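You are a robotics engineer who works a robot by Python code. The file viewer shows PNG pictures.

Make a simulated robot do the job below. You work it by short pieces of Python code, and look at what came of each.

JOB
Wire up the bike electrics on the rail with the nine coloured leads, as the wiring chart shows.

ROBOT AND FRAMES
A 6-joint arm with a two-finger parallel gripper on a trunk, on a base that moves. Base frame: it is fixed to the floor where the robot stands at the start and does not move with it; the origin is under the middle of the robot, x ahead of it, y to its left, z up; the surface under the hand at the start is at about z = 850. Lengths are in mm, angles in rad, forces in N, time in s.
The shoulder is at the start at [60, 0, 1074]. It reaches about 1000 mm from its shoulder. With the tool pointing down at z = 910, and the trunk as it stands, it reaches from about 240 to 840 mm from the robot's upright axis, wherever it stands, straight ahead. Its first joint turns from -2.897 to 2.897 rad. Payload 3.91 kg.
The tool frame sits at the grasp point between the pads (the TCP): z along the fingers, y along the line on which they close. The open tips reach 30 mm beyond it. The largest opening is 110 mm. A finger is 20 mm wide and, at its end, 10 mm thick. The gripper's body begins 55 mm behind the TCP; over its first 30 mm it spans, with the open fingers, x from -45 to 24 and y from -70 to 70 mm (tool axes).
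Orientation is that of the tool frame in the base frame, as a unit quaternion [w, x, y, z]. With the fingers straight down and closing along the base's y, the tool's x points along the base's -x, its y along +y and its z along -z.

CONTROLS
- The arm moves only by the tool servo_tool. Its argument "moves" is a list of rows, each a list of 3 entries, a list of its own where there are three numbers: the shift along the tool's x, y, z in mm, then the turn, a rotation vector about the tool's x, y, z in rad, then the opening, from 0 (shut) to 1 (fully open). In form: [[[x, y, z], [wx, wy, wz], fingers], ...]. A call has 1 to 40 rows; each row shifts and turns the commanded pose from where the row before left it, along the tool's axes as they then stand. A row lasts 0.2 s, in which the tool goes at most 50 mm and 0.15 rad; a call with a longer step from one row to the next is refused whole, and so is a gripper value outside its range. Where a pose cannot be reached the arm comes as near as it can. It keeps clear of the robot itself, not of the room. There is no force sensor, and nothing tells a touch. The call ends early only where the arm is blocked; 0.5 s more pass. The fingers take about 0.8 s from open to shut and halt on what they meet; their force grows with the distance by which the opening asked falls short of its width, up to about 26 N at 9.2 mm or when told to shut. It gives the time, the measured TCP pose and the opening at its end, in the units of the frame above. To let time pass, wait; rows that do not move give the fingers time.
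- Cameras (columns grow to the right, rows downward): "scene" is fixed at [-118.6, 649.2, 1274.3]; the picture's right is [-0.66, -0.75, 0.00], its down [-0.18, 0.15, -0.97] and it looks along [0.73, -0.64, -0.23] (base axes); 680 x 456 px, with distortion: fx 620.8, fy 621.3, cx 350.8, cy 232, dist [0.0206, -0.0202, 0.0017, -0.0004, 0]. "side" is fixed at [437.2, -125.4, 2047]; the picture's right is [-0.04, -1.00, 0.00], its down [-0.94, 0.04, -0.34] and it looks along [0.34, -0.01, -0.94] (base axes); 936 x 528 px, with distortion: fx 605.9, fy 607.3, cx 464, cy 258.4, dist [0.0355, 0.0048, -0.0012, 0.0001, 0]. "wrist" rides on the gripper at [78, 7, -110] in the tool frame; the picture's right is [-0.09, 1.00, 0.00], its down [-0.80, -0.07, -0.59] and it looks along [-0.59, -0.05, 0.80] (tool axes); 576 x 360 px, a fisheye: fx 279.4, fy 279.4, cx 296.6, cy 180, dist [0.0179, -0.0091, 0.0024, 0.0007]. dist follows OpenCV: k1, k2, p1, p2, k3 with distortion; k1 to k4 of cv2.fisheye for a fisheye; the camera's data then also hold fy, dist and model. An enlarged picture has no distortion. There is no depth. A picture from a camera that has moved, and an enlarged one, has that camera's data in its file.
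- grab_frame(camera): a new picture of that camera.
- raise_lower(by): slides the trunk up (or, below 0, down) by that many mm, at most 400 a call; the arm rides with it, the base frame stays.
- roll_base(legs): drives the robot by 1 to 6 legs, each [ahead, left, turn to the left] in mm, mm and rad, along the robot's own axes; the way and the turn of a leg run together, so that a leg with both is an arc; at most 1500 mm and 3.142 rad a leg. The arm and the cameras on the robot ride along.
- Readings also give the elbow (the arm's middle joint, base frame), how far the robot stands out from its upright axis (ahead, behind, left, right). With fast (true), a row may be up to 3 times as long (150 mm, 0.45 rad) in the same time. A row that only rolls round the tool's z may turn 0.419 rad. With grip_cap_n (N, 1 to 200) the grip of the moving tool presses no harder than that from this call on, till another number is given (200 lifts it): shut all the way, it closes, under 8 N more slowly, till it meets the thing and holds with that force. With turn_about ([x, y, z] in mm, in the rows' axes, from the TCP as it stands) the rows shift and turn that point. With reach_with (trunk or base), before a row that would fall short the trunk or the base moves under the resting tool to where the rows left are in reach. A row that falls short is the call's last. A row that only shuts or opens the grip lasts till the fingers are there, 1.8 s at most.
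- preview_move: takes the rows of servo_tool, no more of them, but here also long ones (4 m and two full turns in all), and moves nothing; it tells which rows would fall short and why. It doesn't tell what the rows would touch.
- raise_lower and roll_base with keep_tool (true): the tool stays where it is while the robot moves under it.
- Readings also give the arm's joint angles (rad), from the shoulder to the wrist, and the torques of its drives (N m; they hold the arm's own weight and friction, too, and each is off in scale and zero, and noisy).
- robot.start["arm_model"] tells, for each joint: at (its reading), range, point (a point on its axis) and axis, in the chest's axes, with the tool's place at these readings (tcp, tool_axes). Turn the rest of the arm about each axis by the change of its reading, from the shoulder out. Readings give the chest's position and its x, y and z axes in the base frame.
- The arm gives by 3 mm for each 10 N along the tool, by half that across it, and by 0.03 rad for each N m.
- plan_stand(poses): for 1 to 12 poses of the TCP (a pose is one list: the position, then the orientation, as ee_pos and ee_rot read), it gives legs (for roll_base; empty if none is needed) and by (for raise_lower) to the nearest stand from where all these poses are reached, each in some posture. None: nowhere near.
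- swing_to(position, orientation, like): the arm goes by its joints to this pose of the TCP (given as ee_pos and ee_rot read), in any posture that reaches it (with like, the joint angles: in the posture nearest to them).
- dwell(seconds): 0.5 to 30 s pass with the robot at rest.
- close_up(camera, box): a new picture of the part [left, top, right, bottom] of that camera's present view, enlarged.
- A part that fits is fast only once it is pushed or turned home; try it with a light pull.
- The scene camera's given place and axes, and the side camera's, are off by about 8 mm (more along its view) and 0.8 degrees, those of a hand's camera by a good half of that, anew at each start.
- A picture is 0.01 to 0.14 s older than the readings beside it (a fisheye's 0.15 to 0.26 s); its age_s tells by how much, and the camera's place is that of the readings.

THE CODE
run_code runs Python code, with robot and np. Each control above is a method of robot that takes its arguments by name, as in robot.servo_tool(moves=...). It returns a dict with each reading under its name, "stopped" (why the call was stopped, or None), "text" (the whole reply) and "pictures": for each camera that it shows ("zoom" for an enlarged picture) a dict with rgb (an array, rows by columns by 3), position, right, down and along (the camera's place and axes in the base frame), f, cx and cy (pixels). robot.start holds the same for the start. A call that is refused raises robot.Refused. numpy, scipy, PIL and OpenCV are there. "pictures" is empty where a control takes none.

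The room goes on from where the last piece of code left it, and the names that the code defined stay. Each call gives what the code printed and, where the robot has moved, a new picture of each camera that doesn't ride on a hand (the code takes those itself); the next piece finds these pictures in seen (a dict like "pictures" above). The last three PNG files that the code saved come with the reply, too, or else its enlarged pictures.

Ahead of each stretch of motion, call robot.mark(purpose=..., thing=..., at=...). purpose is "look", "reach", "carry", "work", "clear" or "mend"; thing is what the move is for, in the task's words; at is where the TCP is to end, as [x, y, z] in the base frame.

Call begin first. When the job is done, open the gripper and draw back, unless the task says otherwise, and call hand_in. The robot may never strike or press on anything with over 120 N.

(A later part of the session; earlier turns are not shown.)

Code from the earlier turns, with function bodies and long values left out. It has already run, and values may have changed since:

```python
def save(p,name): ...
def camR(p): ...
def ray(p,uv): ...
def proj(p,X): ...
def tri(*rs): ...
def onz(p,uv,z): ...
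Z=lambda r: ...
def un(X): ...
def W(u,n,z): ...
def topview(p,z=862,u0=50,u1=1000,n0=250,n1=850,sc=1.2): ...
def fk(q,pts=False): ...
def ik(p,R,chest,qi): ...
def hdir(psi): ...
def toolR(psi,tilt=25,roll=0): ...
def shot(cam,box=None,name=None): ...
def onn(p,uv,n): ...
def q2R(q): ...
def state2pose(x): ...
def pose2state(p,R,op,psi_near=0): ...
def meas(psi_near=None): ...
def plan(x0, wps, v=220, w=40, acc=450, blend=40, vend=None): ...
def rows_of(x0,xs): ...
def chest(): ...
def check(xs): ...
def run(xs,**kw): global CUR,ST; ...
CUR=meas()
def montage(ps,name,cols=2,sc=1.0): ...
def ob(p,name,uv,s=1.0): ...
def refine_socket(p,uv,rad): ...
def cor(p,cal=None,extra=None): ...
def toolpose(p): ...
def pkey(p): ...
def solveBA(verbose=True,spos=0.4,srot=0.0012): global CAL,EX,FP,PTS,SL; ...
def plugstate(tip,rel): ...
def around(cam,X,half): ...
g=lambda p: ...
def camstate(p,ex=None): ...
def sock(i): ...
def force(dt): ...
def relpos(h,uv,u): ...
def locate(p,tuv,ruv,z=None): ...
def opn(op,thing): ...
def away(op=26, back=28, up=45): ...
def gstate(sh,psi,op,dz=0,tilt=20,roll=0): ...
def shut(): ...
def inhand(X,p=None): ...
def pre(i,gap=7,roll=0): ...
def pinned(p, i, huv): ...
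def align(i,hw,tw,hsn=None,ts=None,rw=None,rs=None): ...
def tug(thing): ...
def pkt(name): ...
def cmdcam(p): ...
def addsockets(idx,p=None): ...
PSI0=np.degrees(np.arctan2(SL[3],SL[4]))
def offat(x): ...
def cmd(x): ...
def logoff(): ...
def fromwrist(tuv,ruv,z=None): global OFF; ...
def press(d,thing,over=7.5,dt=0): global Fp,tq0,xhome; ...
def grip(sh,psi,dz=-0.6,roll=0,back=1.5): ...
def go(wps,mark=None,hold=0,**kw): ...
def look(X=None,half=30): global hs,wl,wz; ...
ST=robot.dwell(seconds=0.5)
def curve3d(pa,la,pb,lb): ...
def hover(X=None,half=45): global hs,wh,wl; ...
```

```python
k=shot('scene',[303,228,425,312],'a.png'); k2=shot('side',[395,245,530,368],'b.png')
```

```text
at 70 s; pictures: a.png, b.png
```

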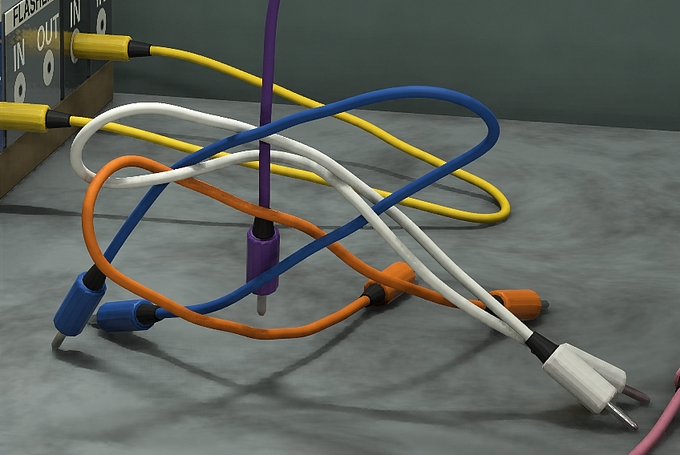

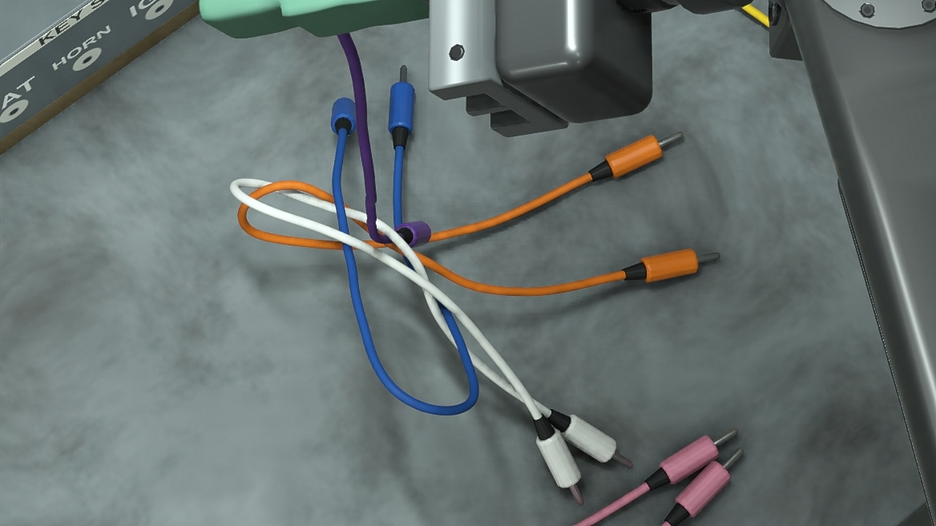

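```python
go([cmd([472,566,1432,30,66,0,0])],v=70,w=22,hold=1)
k=shot('scene',[290,200,440,312],'a.png'); k2=shot('side',[385,235,545,378],'b.png'); print(ST['joint angles'],ST['chest position'])
```

```text
t 72.0 rows 9 at [ 470.39  565.66 1433.27   30.15   66.1     0.05   10.6 ] err [-0.41 -0.26  0.25  0.15  0.1   0.05]
[0.188, 0.112, 0.0, 0.707, 0.656, 1.339, -0.511] [278.1, -381.7, 904.4]
at 72 s; pictures: scene, side, a.png, b.png
```

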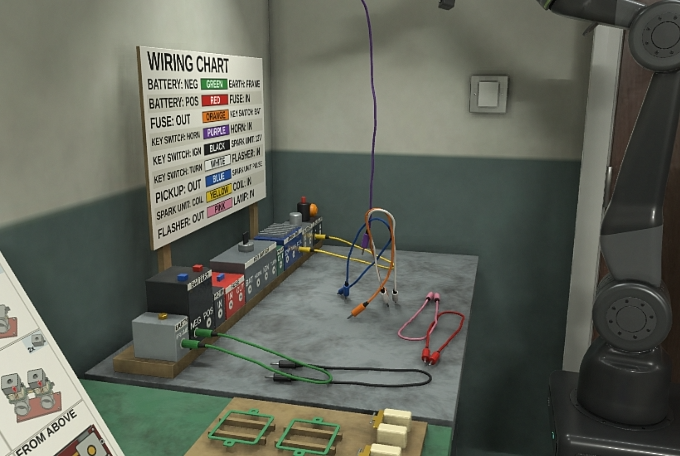

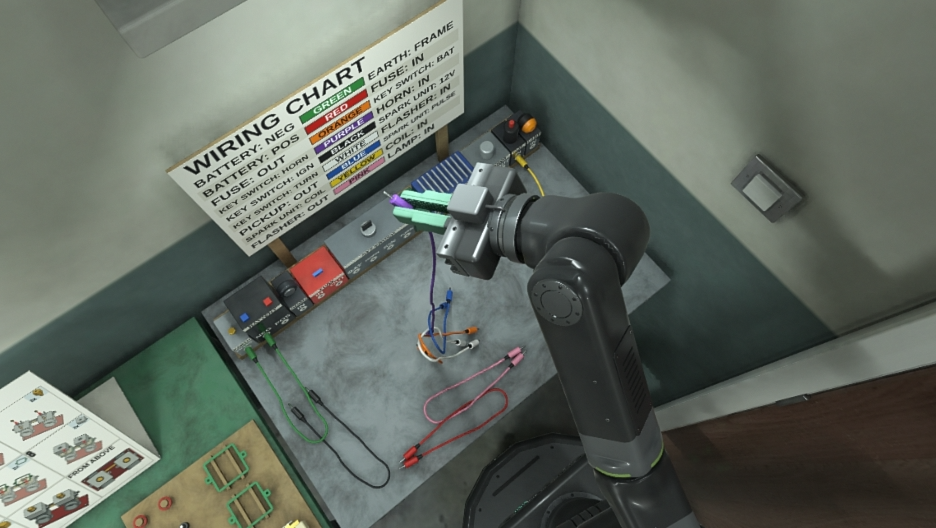

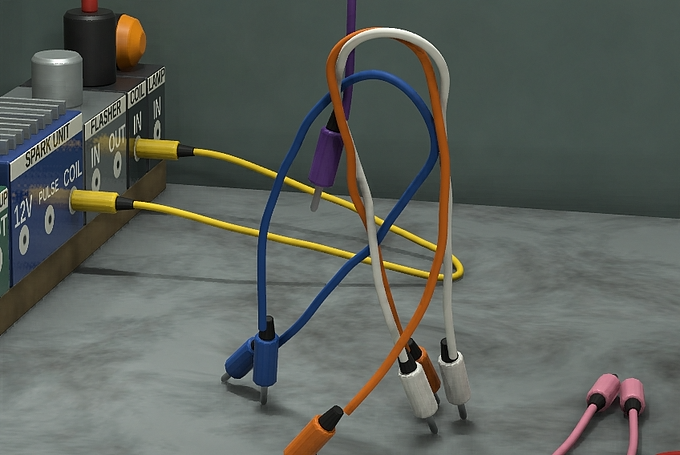

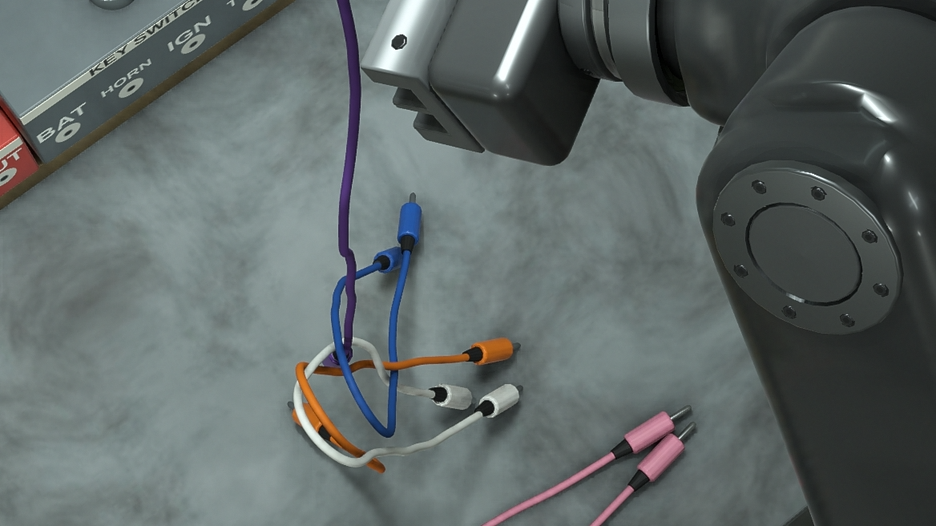

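```python
ST=robot.dwell(seconds=1.0)
k=shot('scene',[290,195,455,325],'a.png'); k2=shot('side',[385,255,525,388],'b.png')
```

```text
at 74 s; pictures: scene, side, a.png, b.png
```

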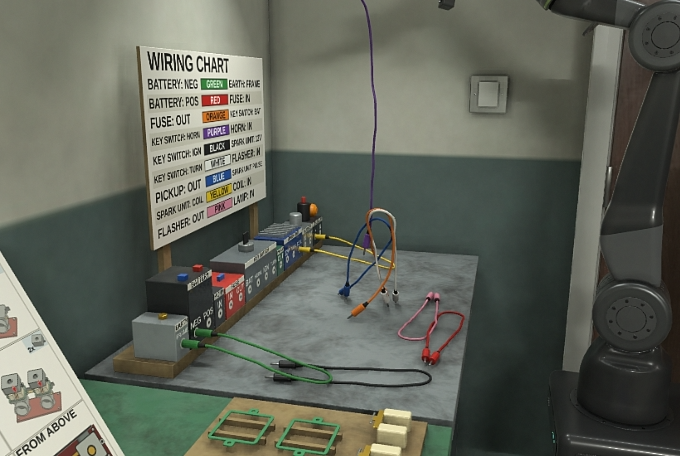

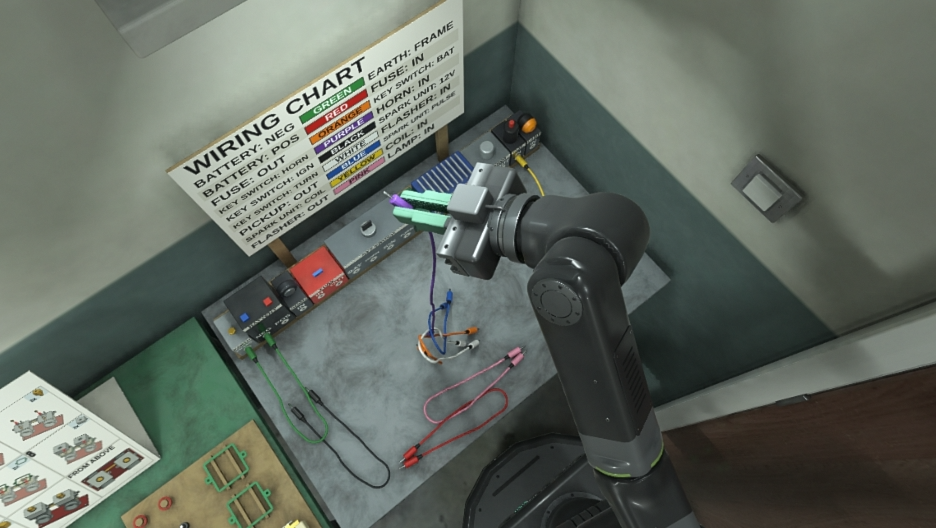

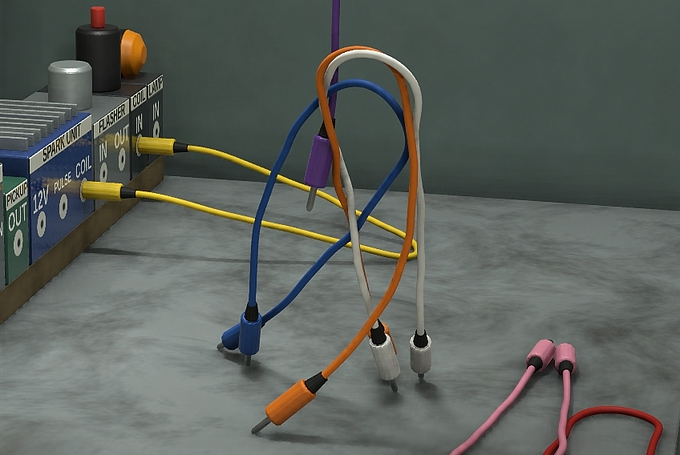

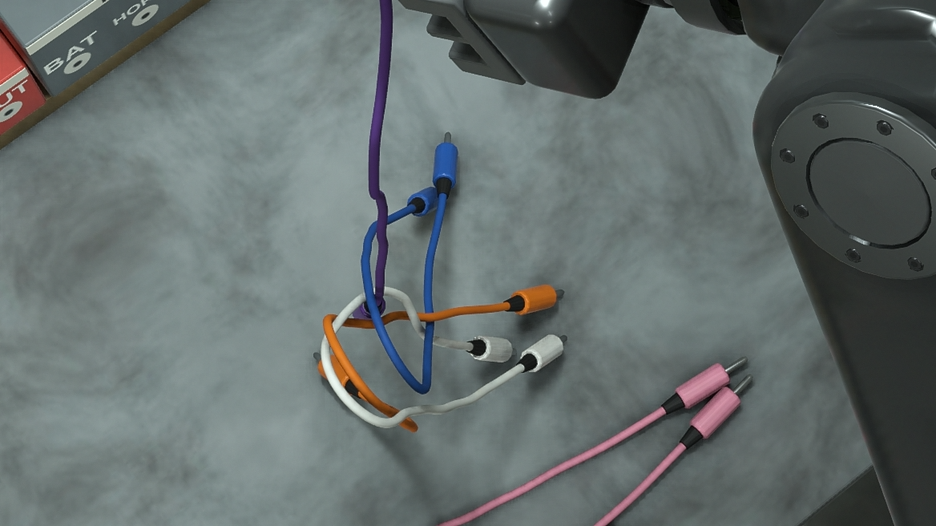

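```python
ka=shot('scene',[350,200,405,262],'a.png'); kb=shot('side',[405,318,462,368],'b.png')
cs,cd=cor(k),cor(k2)
for nm,a,b in [('BAtip',(247,362),(433,197)),('BBtip',(218,348),(447,133)),('WBtip',(395,390),(512,352)),('WAtip',(421,378),(565,337)),('OAtip',(253,432),(316,354)),('Prel',(329,122),(378,303)),('Bapex',(407,130),(424,391)),('Wtop',(365,54),(335,392))]:
    X,e=tri(ray(cs,a),ray(cd,b)); print(nm,un(X),'%.1f'%e[0])
```

```text
BAtip [527.98 574.64 852.72] 0.4
BBtip [554.98 598.76 849.7 ] 0.2
WBtip [511.12 486.28 850.42] 0.2
WAtip [537.23 476.32 849.08] 0.1
OAtip [432.14 546.24 849.81] 0.0
Prel [ 456.71  512.72 1012.17] 0.5
Bapex [ 449.23  470.07 1012.29] 1.4
Wtop [ 415.54  484.9  1056.93] 2.0
at 74 s; pictures: a.png, b.png
```

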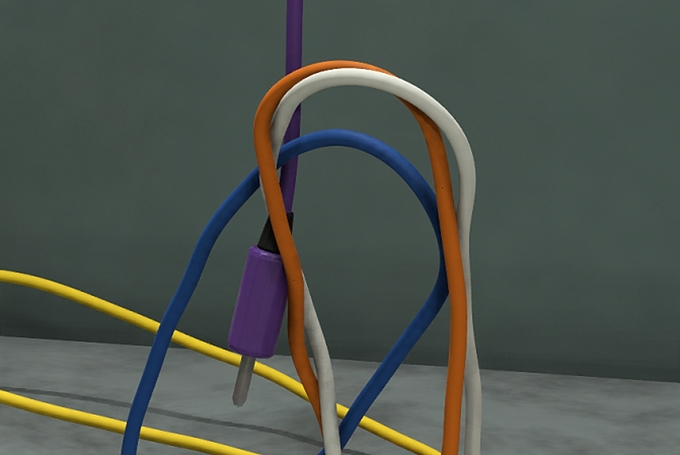

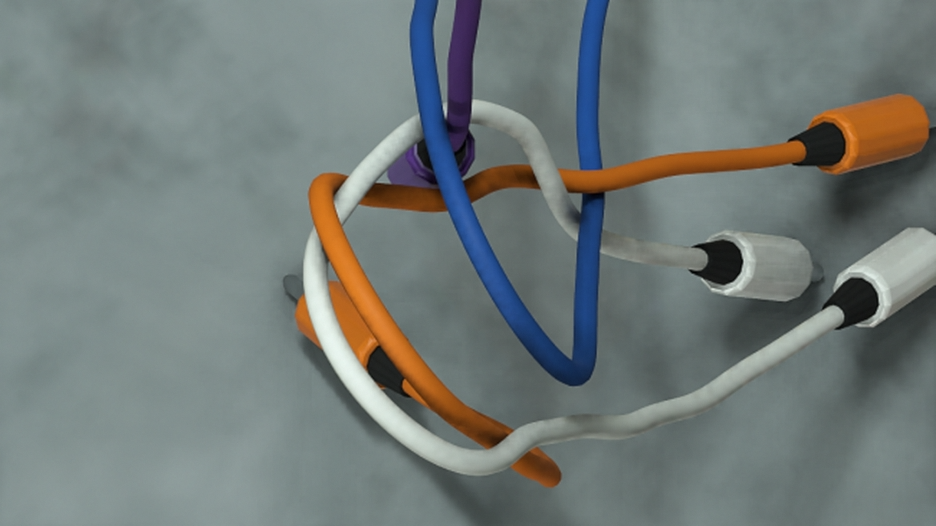

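```python
go([cmd([480,560,1500,15,70,0,0])],v=50,w=15,hold=3)
k=shot('scene',[290,175,470,335],'a.png'); k2=shot('side',[360,255,540,408],'b.png'); print(ST['joint angles'],ST['chest position'])
```

```text
t 75.8 rows 11 at [ 479.14  558.86 1500.15   14.88   70.03   -0.19   10.6 ] err [ 0.35 -1.06 -0.89 -0.12  0.03 -0.19]
[0.014, 0.096, 0.0, 0.6, 0.269, 1.246, -0.176] [278.0, -381.7, 904.4]
at 76 s; pictures: scene, side, a.png, b.png
```

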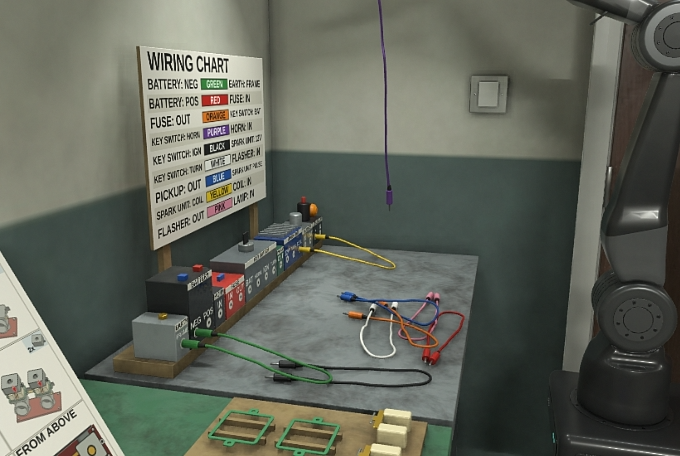

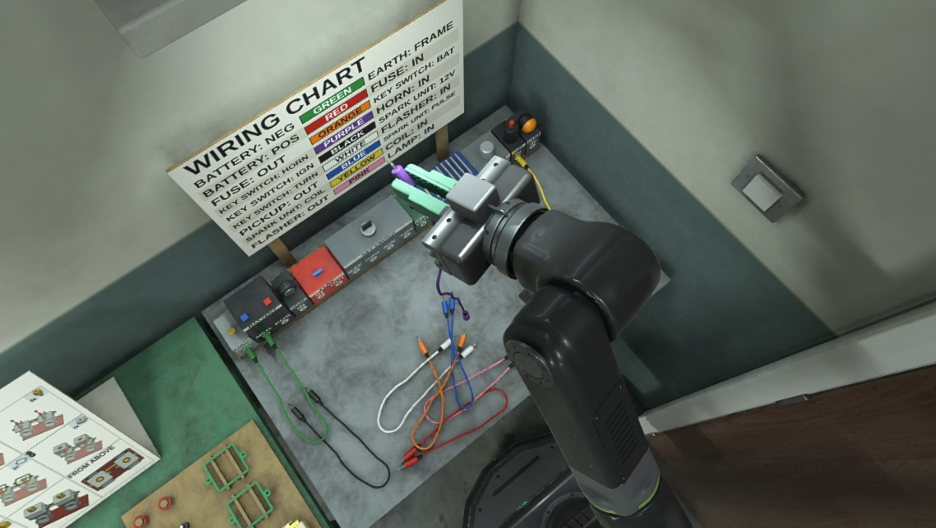

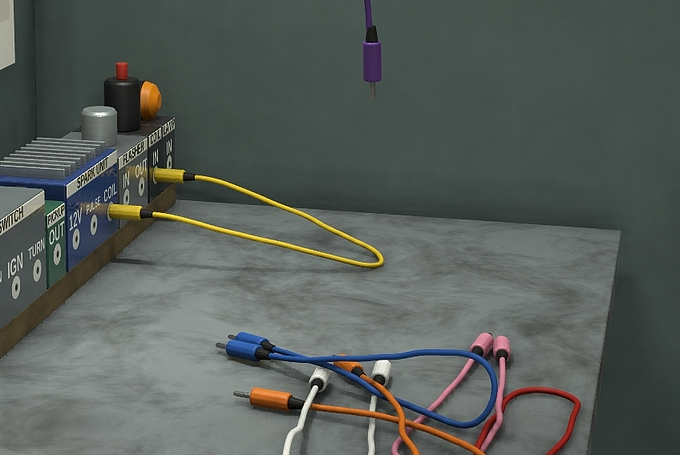

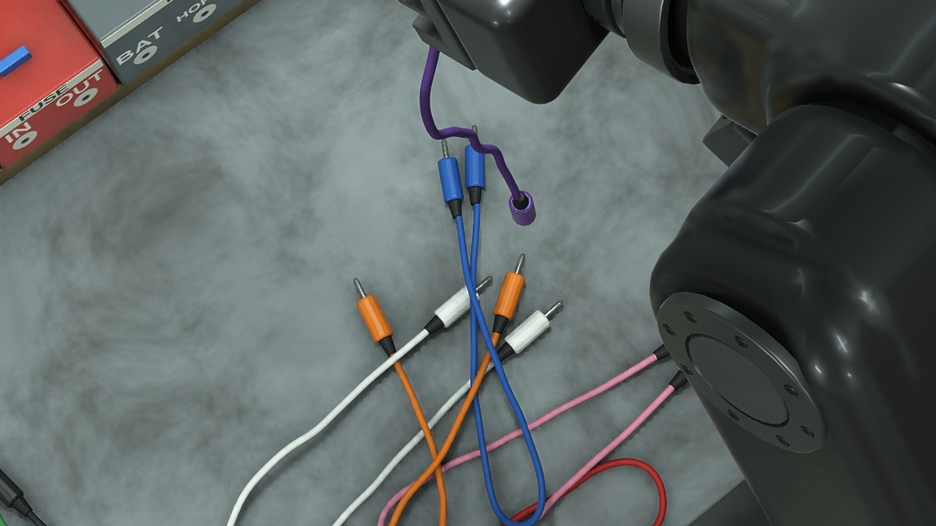

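```python
X,e=tri(ray(cor(k),(375,95)),ray(cor(k2),(523,220))); tipP=un(X); print(tipP,e); Lh=CUR[2]-tipP[2]; du=tipP[0]-CUR[0]; dn=tipP[1]-CUR[1]; print(Lh,du,dn)
s=sock(3); z0=850+Lh
wps=[cmd([625-du*0.5,650,z0+45,20,55,0,0]),cmd([590-du*0.5,650,z0-35,30,48,0,0]),cmd([450,640,1090,45,32,0,0]),cmd([318,628,930,25,20,0,0]),pre(3)]
go(wps,mark=('carry','purple lead to HORN IN'),v=160,blend=[70,50,80,60],hold=2)
look(); logoff(); k2=shot('side',[360,200,560,470],'b.png')
```

```text
[ 512.57  485.17 1042.72] [2.752837353467558, 2.752837353467747]
458.31465740590056 33.77607316508323 -74.7507079763406
t 83.1 rows 29 at [294.89 708.5  894.26   0.68  20.18   0.15  10.6 ] err [ 0.91 -1.55  0.04  0.28  0.18  0.15]
cam-cmd [ 2.71 -0.78  1.35  0.24  0.15  0.03] opening 10.6
at 83 s; pictures: scene, side, a.png, b.png
```

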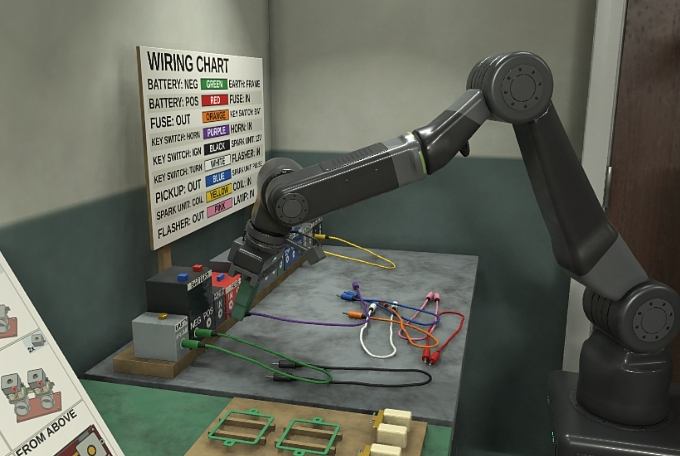

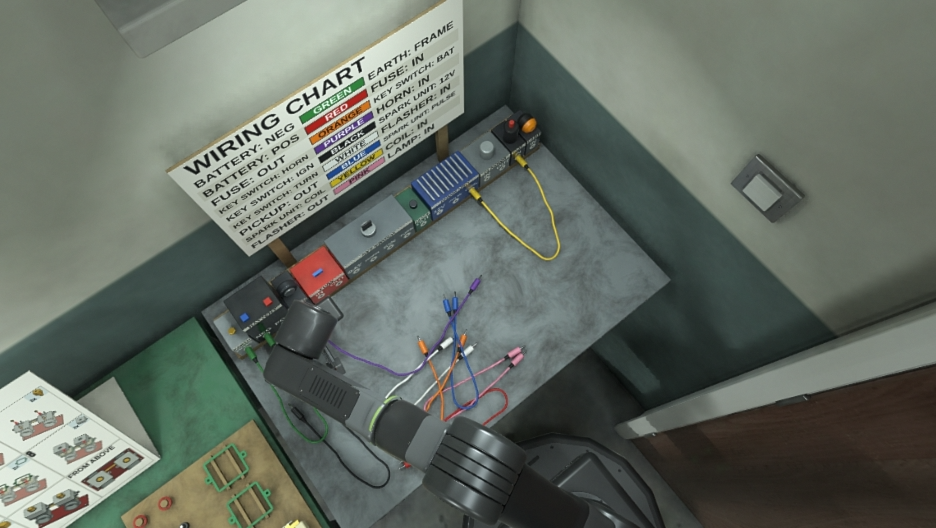

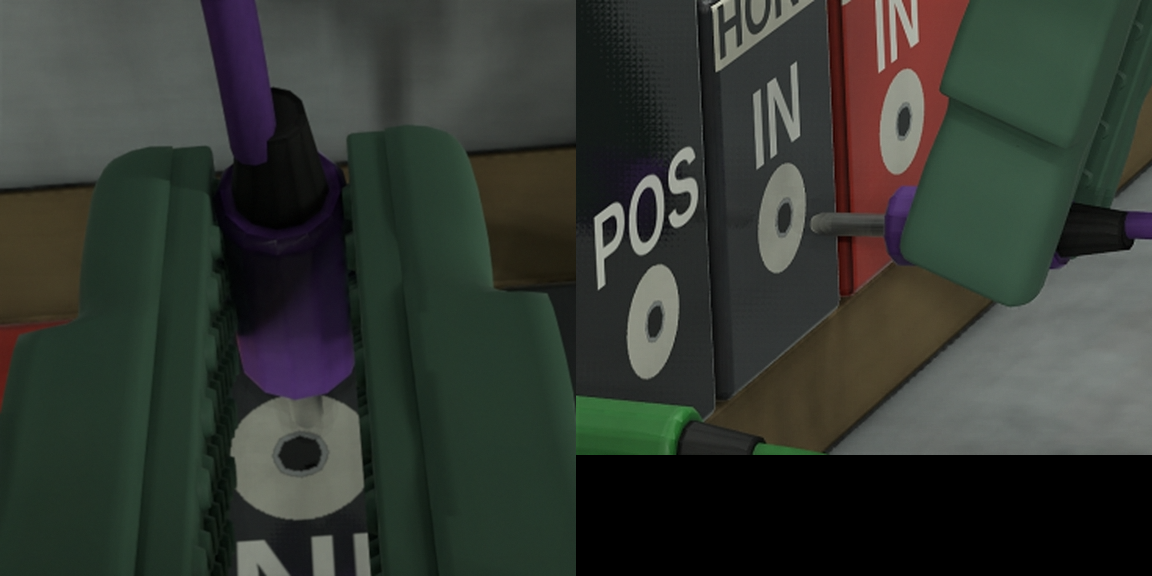

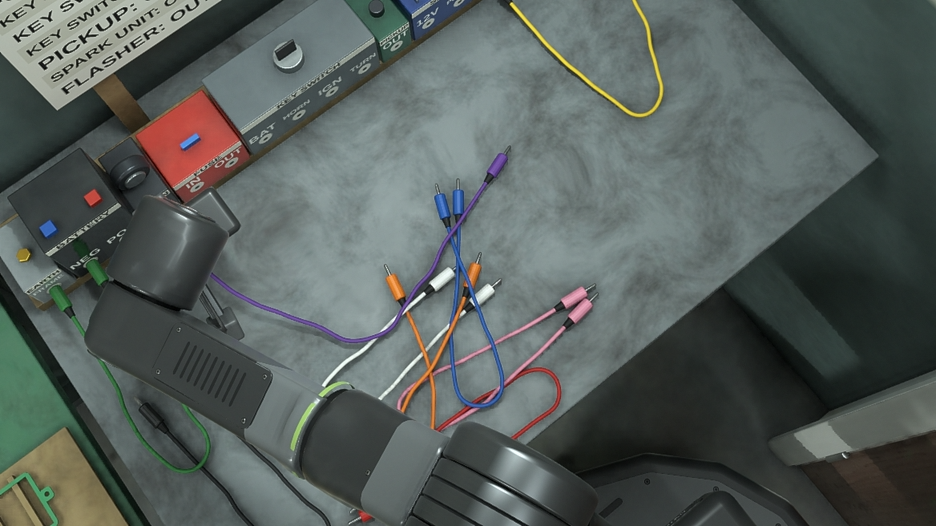

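```python
ST=robot.dwell(seconds=0.5); look()
```

```text
cam-cmd [ 2.61 -0.8   1.25  0.24  0.15  0.05] opening 10.6
at 84 s; pictures: scene, side, a.png
```

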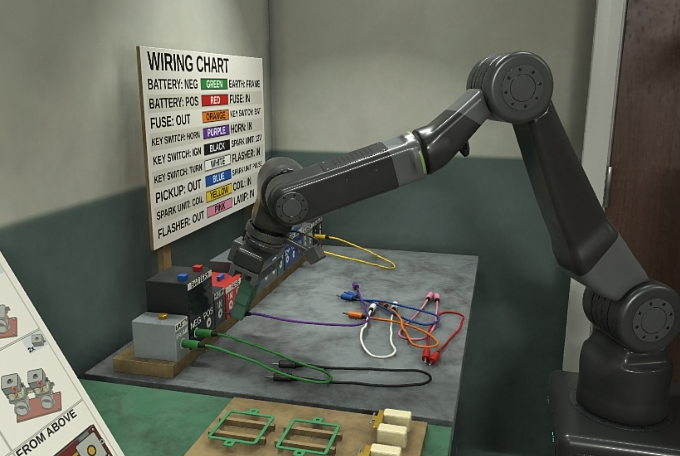

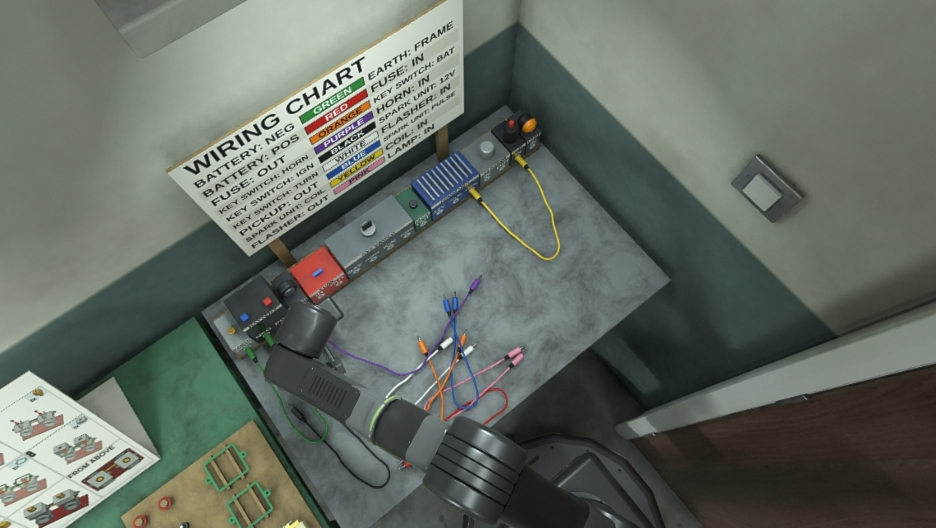

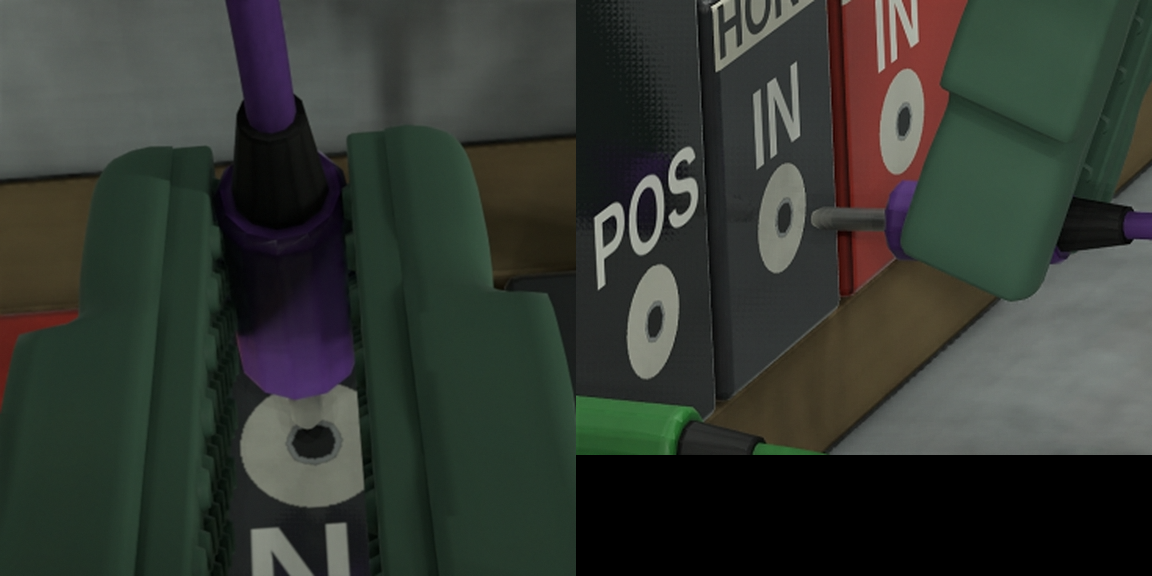

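```python
def settle():
    global ST
    ST=robot.dwell(seconds=0.5)
def align(i,hw,tw,hsn=None,ts=None,rw=None,rs=None):
    global PITCH
    cw,e=pinned(wz,i,hw); cs,e2=pinned(hs,i,hsn) if hsn is not None else (cor(hs),np.zeros(3))
    T,res=tri(ray(cw,tw),ray(cs,ts)); d=sock(i)-un(T); PITCH=0
    print('shifts',un(e),un(e2),'res %.2f'%res[0],'hole-tip',d,'in hand',inhand(T-e))
    if rw is not None:
        Rr,_=tri(ray(cw,rw),ray(cs,rs)); v=un(T)-un(Rr); PITCH=np.degrees(np.arctan2(v[2],v[1])); print('len %.1f yaw %.1f pitch %.1f'%(np.linalg.norm(v),np.degrees(np.arctan2(-v[0],v[1]))-PSI0,PITCH))
    assert abs(d[0])<4 and abs(d[2])<4 and 3<d[1]<12
    return d
def plug_in(d,thing,name):
    s_=press(d,f'{thing} plug into {name}',dt=float(np.clip(-PITCH-0.5,-6,6)) if abs(PITCH+0.5)>0.8 else 0)
    if s_<2.5: tug(f'the {thing} plug')
    look()
d=align(3,(314,441),(308,413),(208,217),(244,217),(269,115),(550,225))
plug_in(d,'purple','HORN IN')
sd=shot('side',[435,260,515,320],'b.png')
```

```text
shifts [-1.26 -0.13 -0.23] [-0.03  0.14  0.09] res 0.12 hole-tip [-0.36  5.67 -0.31] in hand [16.14 -0.03 -1.92]
len 48.2 yaw 0.5 pitch -3.9
t 85.5 rows 8 at [294.58 728.77 893.71   0.45  23.46  -0.18  10.6 ] err [ 1.09 -6.45  0.53  0.05 -0.97 -0.18]
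push [ 0.9  16.94 -0.93] short of home -0.2494230588370101
t 86.4 rows 3 at [294.62 728.74 893.72   0.35  23.71  -0.24  10.6 ] err [ 1.07  2.02  0.53 -0.05  0.29 -0.24]
pull [-0.33 -3.02  1.01] short of home -0.2198486095564931
cam-cmd [ 1.79  0.66  0.3  -0.02  0.33 -0.05] opening 10.6
at 86 s; pictures: scene, side, a.png, b.png
```

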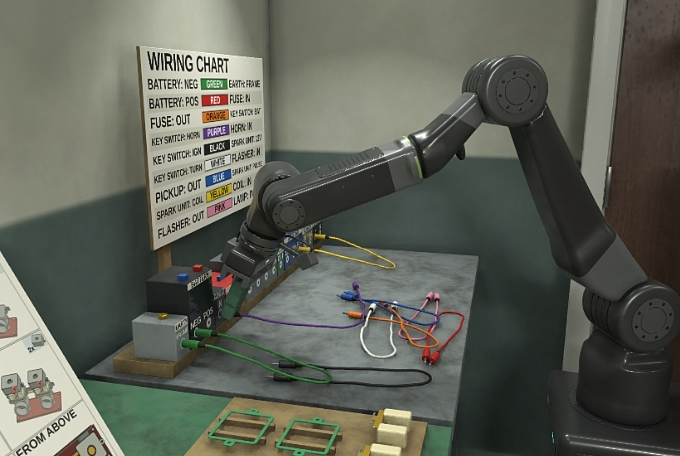

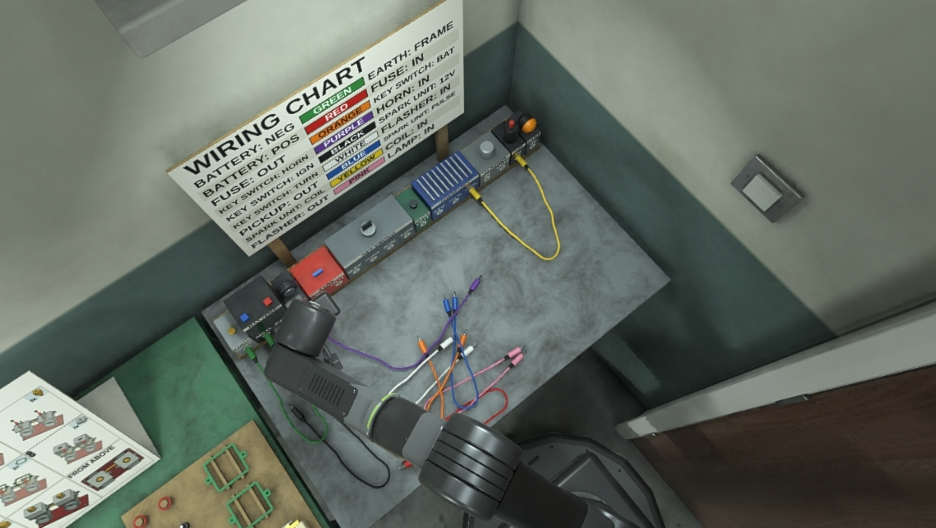

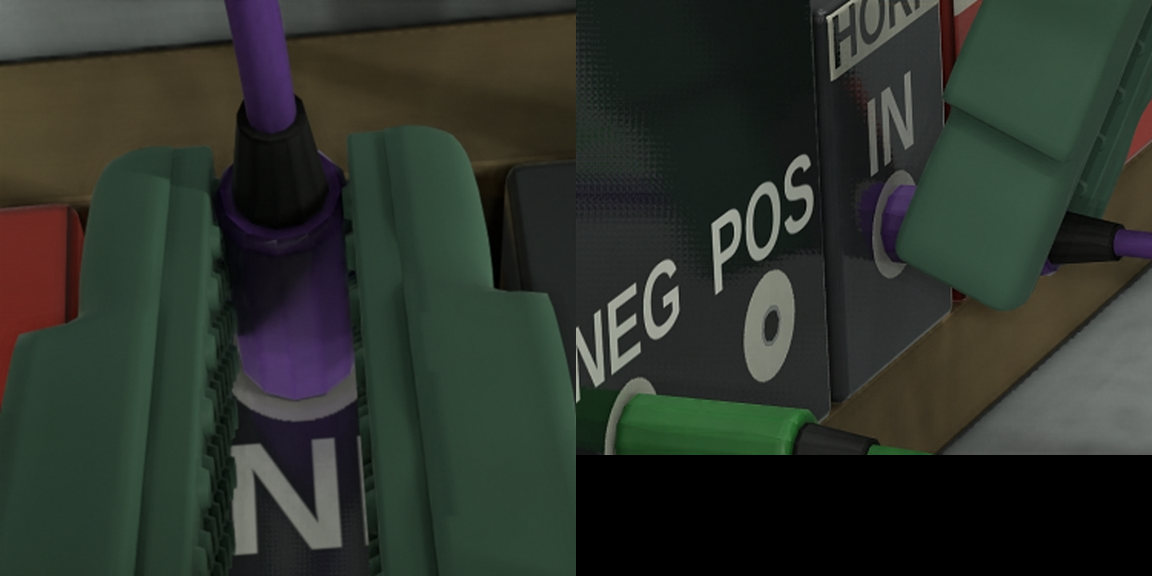

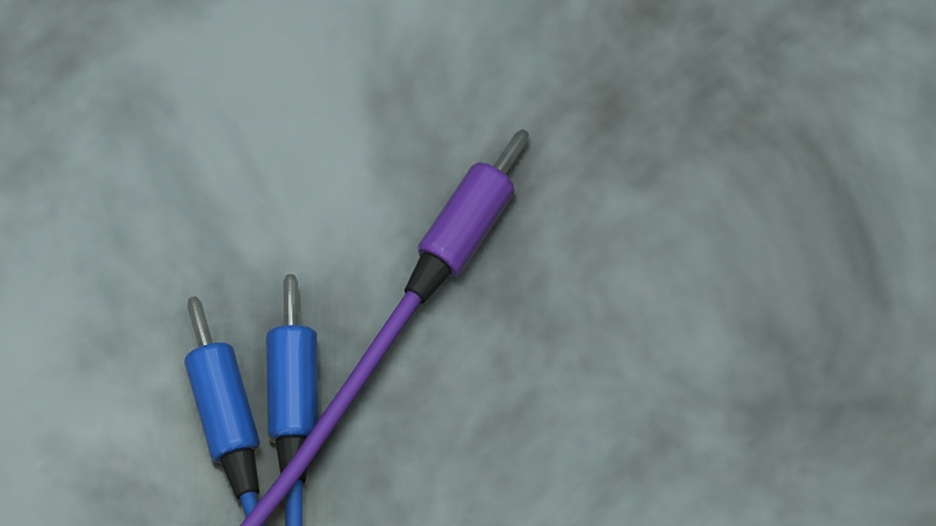

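```python
sh,psi=locate(sd,(526,130),(413,296))
opn(26,'purple plug in HORN IN')
go([away(back=25,up=50),gstate(sh,psi,26,dz=75)+[-25,10,0,8,0,0,0],gstate(sh,psi,26,dz=12)],mark=('reach','purple lead, second plug',gstate(sh,psi,26)),v=240,w=42,blend=[35,50])
settle(); hover()
k2=shot('side',[365,280,540,480],'b.png')
```

```text
plug [612.11 576.77 854.6 ] psi -70.8 L 49.0
t 87.2 rows 1 at [292.87 726.76 893.25   0.43  23.32  -0.11  25.5 ] err [-0.68  0.04  0.07  0.03 -0.11 -0.11]
t 90.8 rows 13 at [611.24 574.31 868.12 -70.62  20.1    0.14  25.5 ] err [ 0.54 -2.21  0.28  0.2   0.1   0.14]
cam-cmd [-0.46 -1.26  0.74  0.2   0.06  0.21] opening 25.5
at 91 s; pictures: scene, side, a.png, b.png
```

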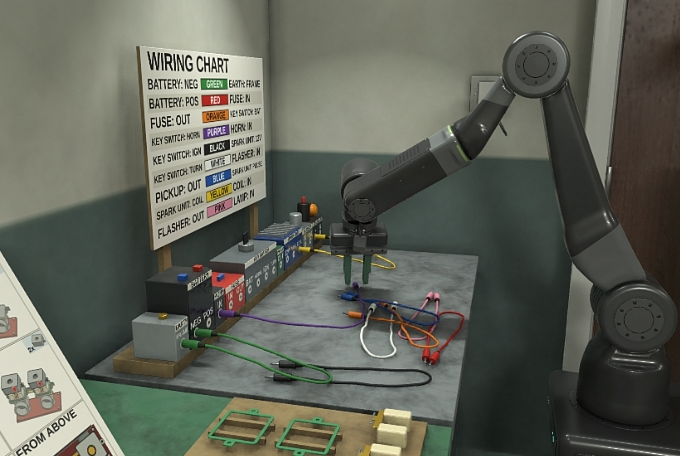

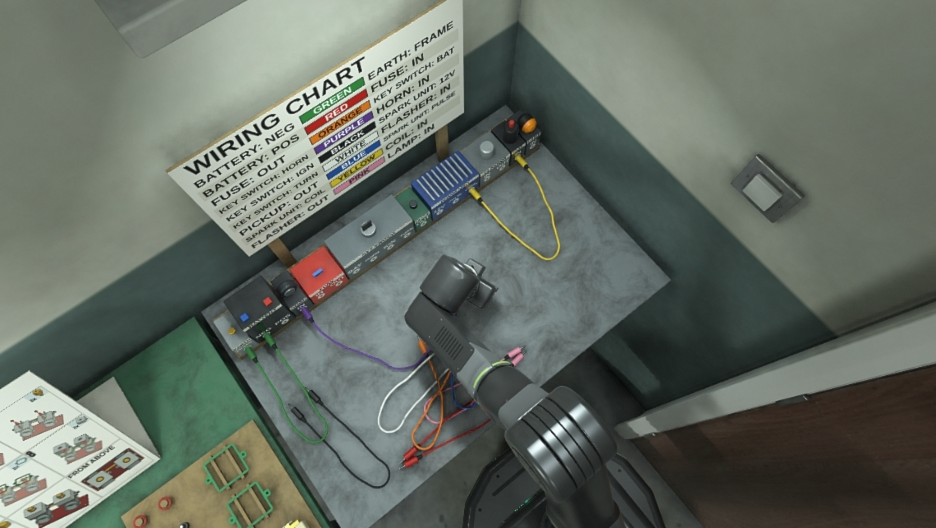

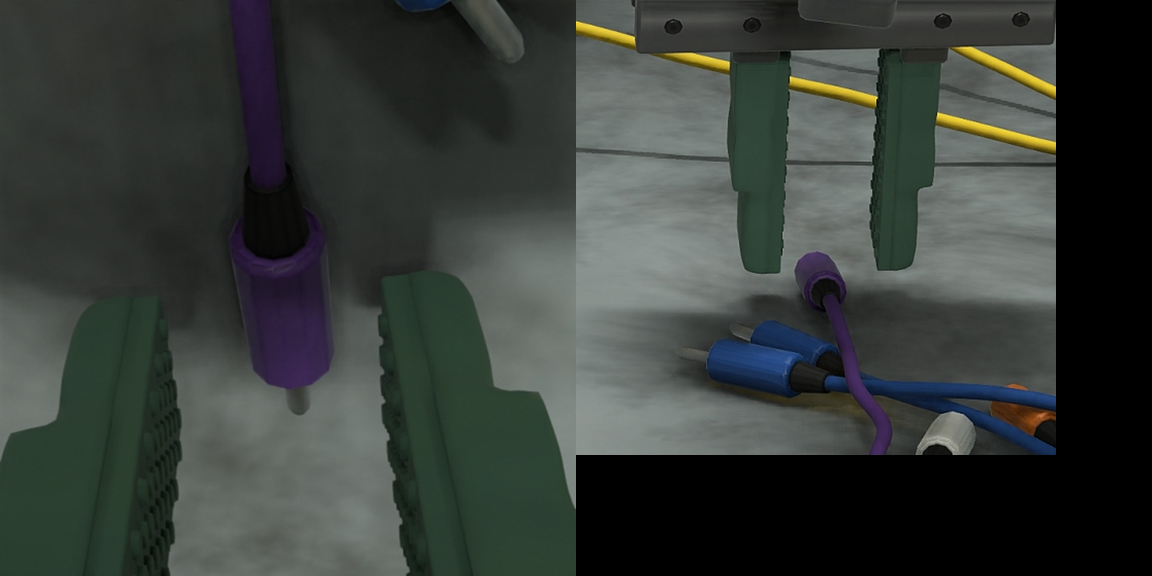

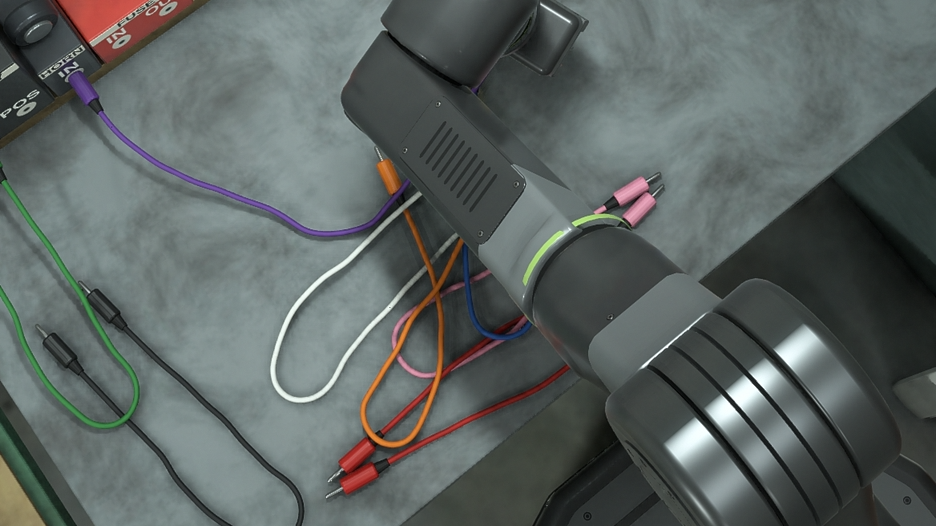

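```python
sh,psi=fromwrist((298,404),(268,175)); print(un(tri(ray(cor(wh),(268,175)),ray(cor(sd),(413,296)))[0]))
assert np.linalg.norm((sh-CUR[:3])[:2])<6
grip(sh,psi)
s=sock(7)
go([cmd([600,590,920,-60,20,0,0]),cmd([500,650,935,-22,20,0,0]),cmd([s[0]-4,s[1]-50,s[2]+8,-3,20,0,0]),pre(7)],mark=('carry','purple lead to KEY SWITCH HORN'),v=160,blend=[40,60,25])
settle(); look(); logoff()
```

```text
plug [611.89 578.05 854.6 ] psi -69.7 L 43.7 shift [  0.41   1.79 -12.66]
[577.99 564.67 857.  ]
t 92.9 rows 4 at [610.34 577.46 856.37 -69.62  19.97  -0.12  10.4 ] err [ 0.12 -0.74  2.35  0.04 -0.03 -0.12]
grip 10.4
t 95.8 rows 12 at [461.86 709.64 894.7    0.48  19.78  -0.14  10.4 ] err [-0.09 -1.49  0.44  0.08 -0.22 -0.14]
cam-cmd [-0.42 -0.86 -0.36  0.02 -0.09 -0.02] opening 10.4
at 96 s; pictures: scene, side, a.png
```

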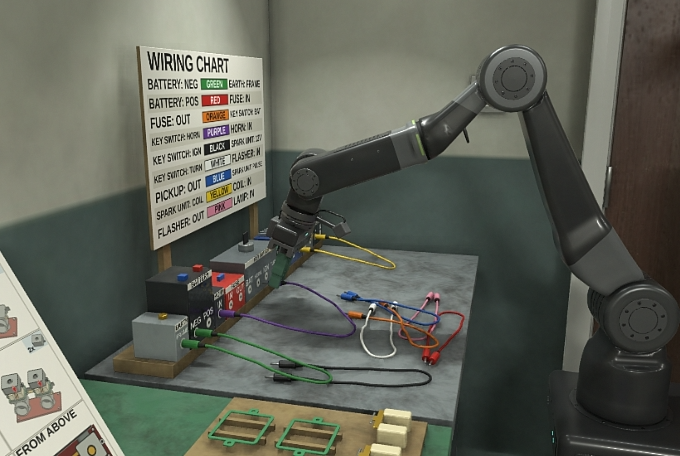

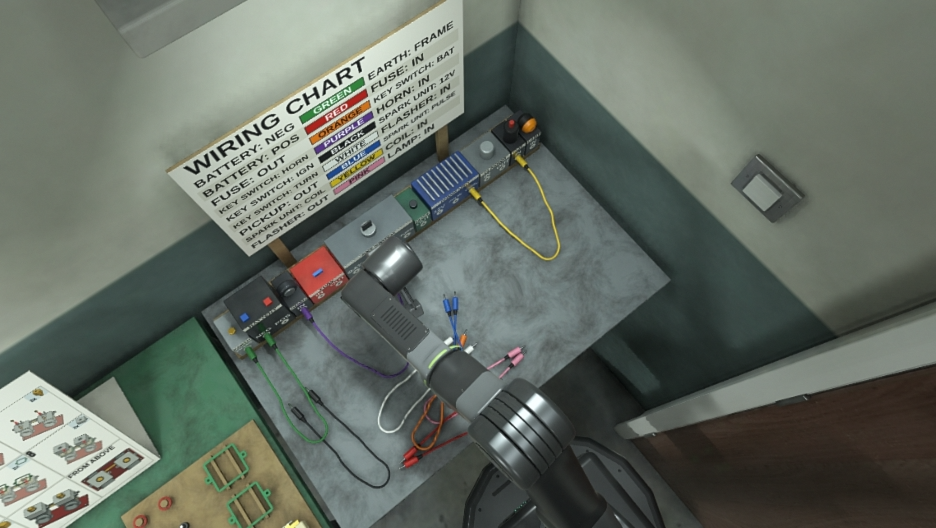

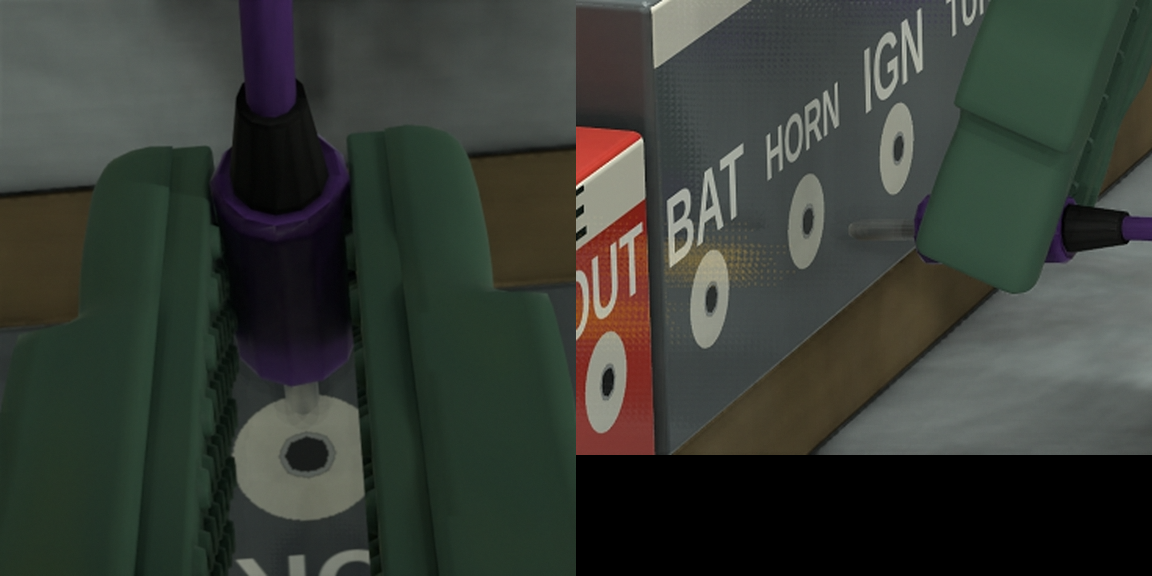

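```python
d=align(7,(307,455),(303,401),(231,221),(280,231),(270,98),(548,228))
plug_in(d,'purple','KEY SWITCH HORN')
k=shot('scene',[330,280,470,374],'b.png')
```

```text
shifts [ 1.36 -0.14 -0.16] [0.05 0.03 0.18] res 0.04 hole-tip [0.14 8.89 0.94] in hand [13.08 -0.37 -1.57]
len 48.5 yaw -0.5 pitch -5.4
t 98.2 rows 9 at [461.87 730.81 894.     0.56  24.84  -0.2   10.4 ] err [-0.09 -8.72 -0.16  0.16 -1.09 -0.2 ]
push [ 0.15 15.74  0.21] short of home 2.0188447177981743
t 99.0 rows 3 at [462.09 730.75 893.95   0.45  24.95  -0.19  10.4 ] err [ 0.07 -0.29 -0.21  0.05  0.03 -0.19]
pull [ 1.97 -2.49 -0.01] short of home 2.0861697185058574
cam-cmd [ 1.31  0.9   0.05  0.13  0.15 -0.07] opening 10.4
at 99 s; pictures: scene, side, a.png, b.png
```

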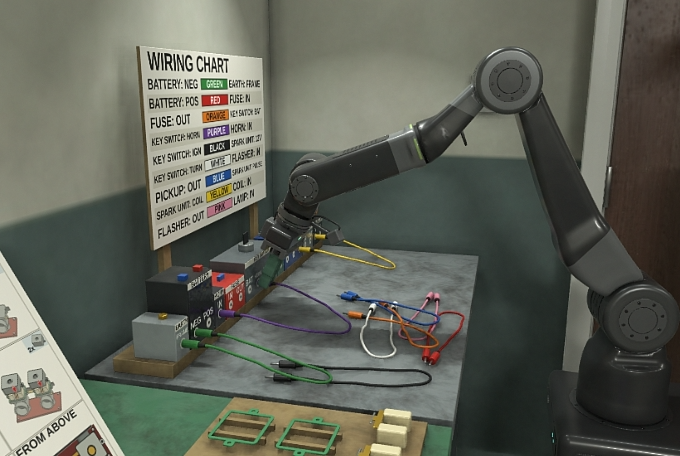

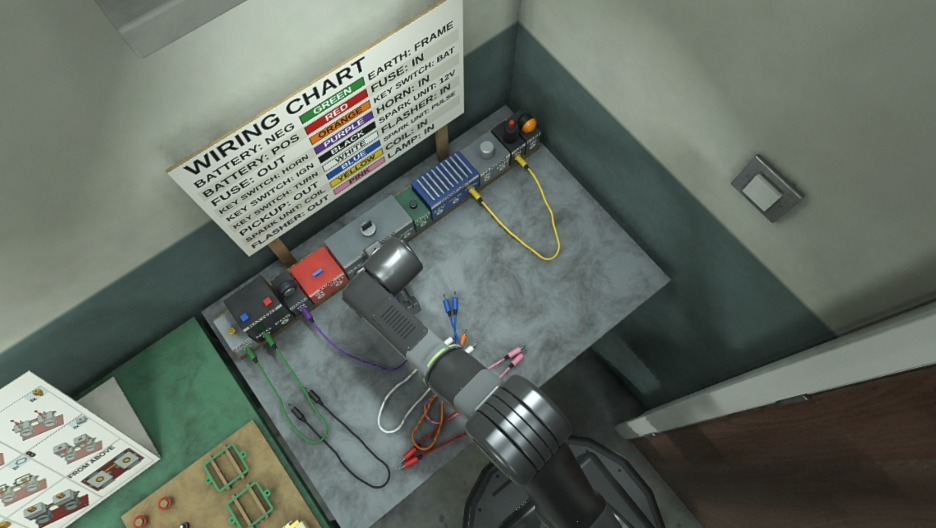

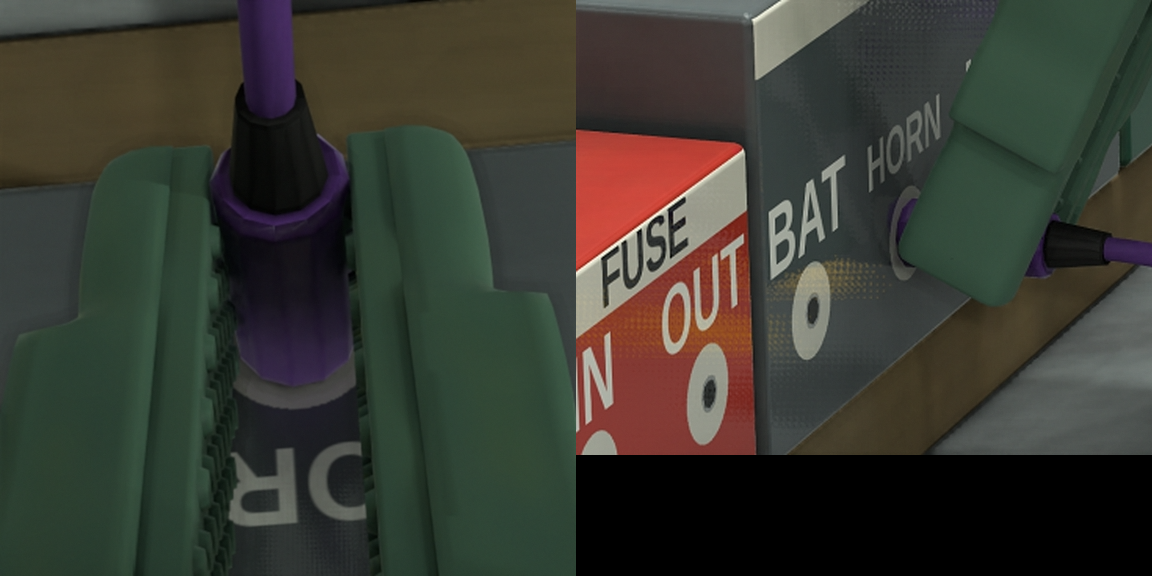

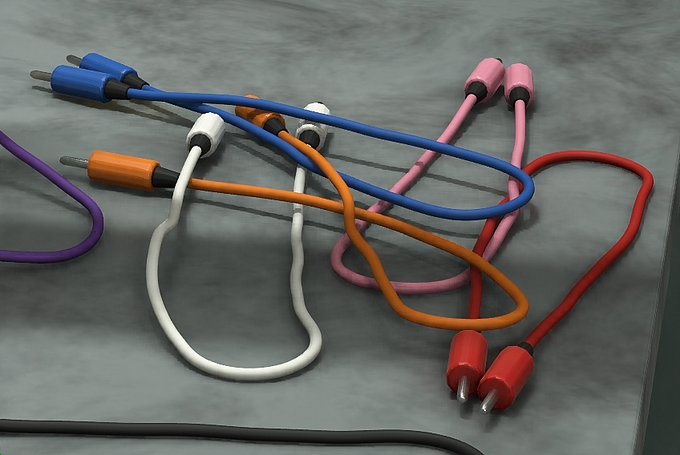

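```python
sd=shot('side',[425,280,485,345],'a.png'); kb=shot('scene',[333,284,381,316],'b.png')
```

```text
at 99 s; pictures: a.png, b.png
```

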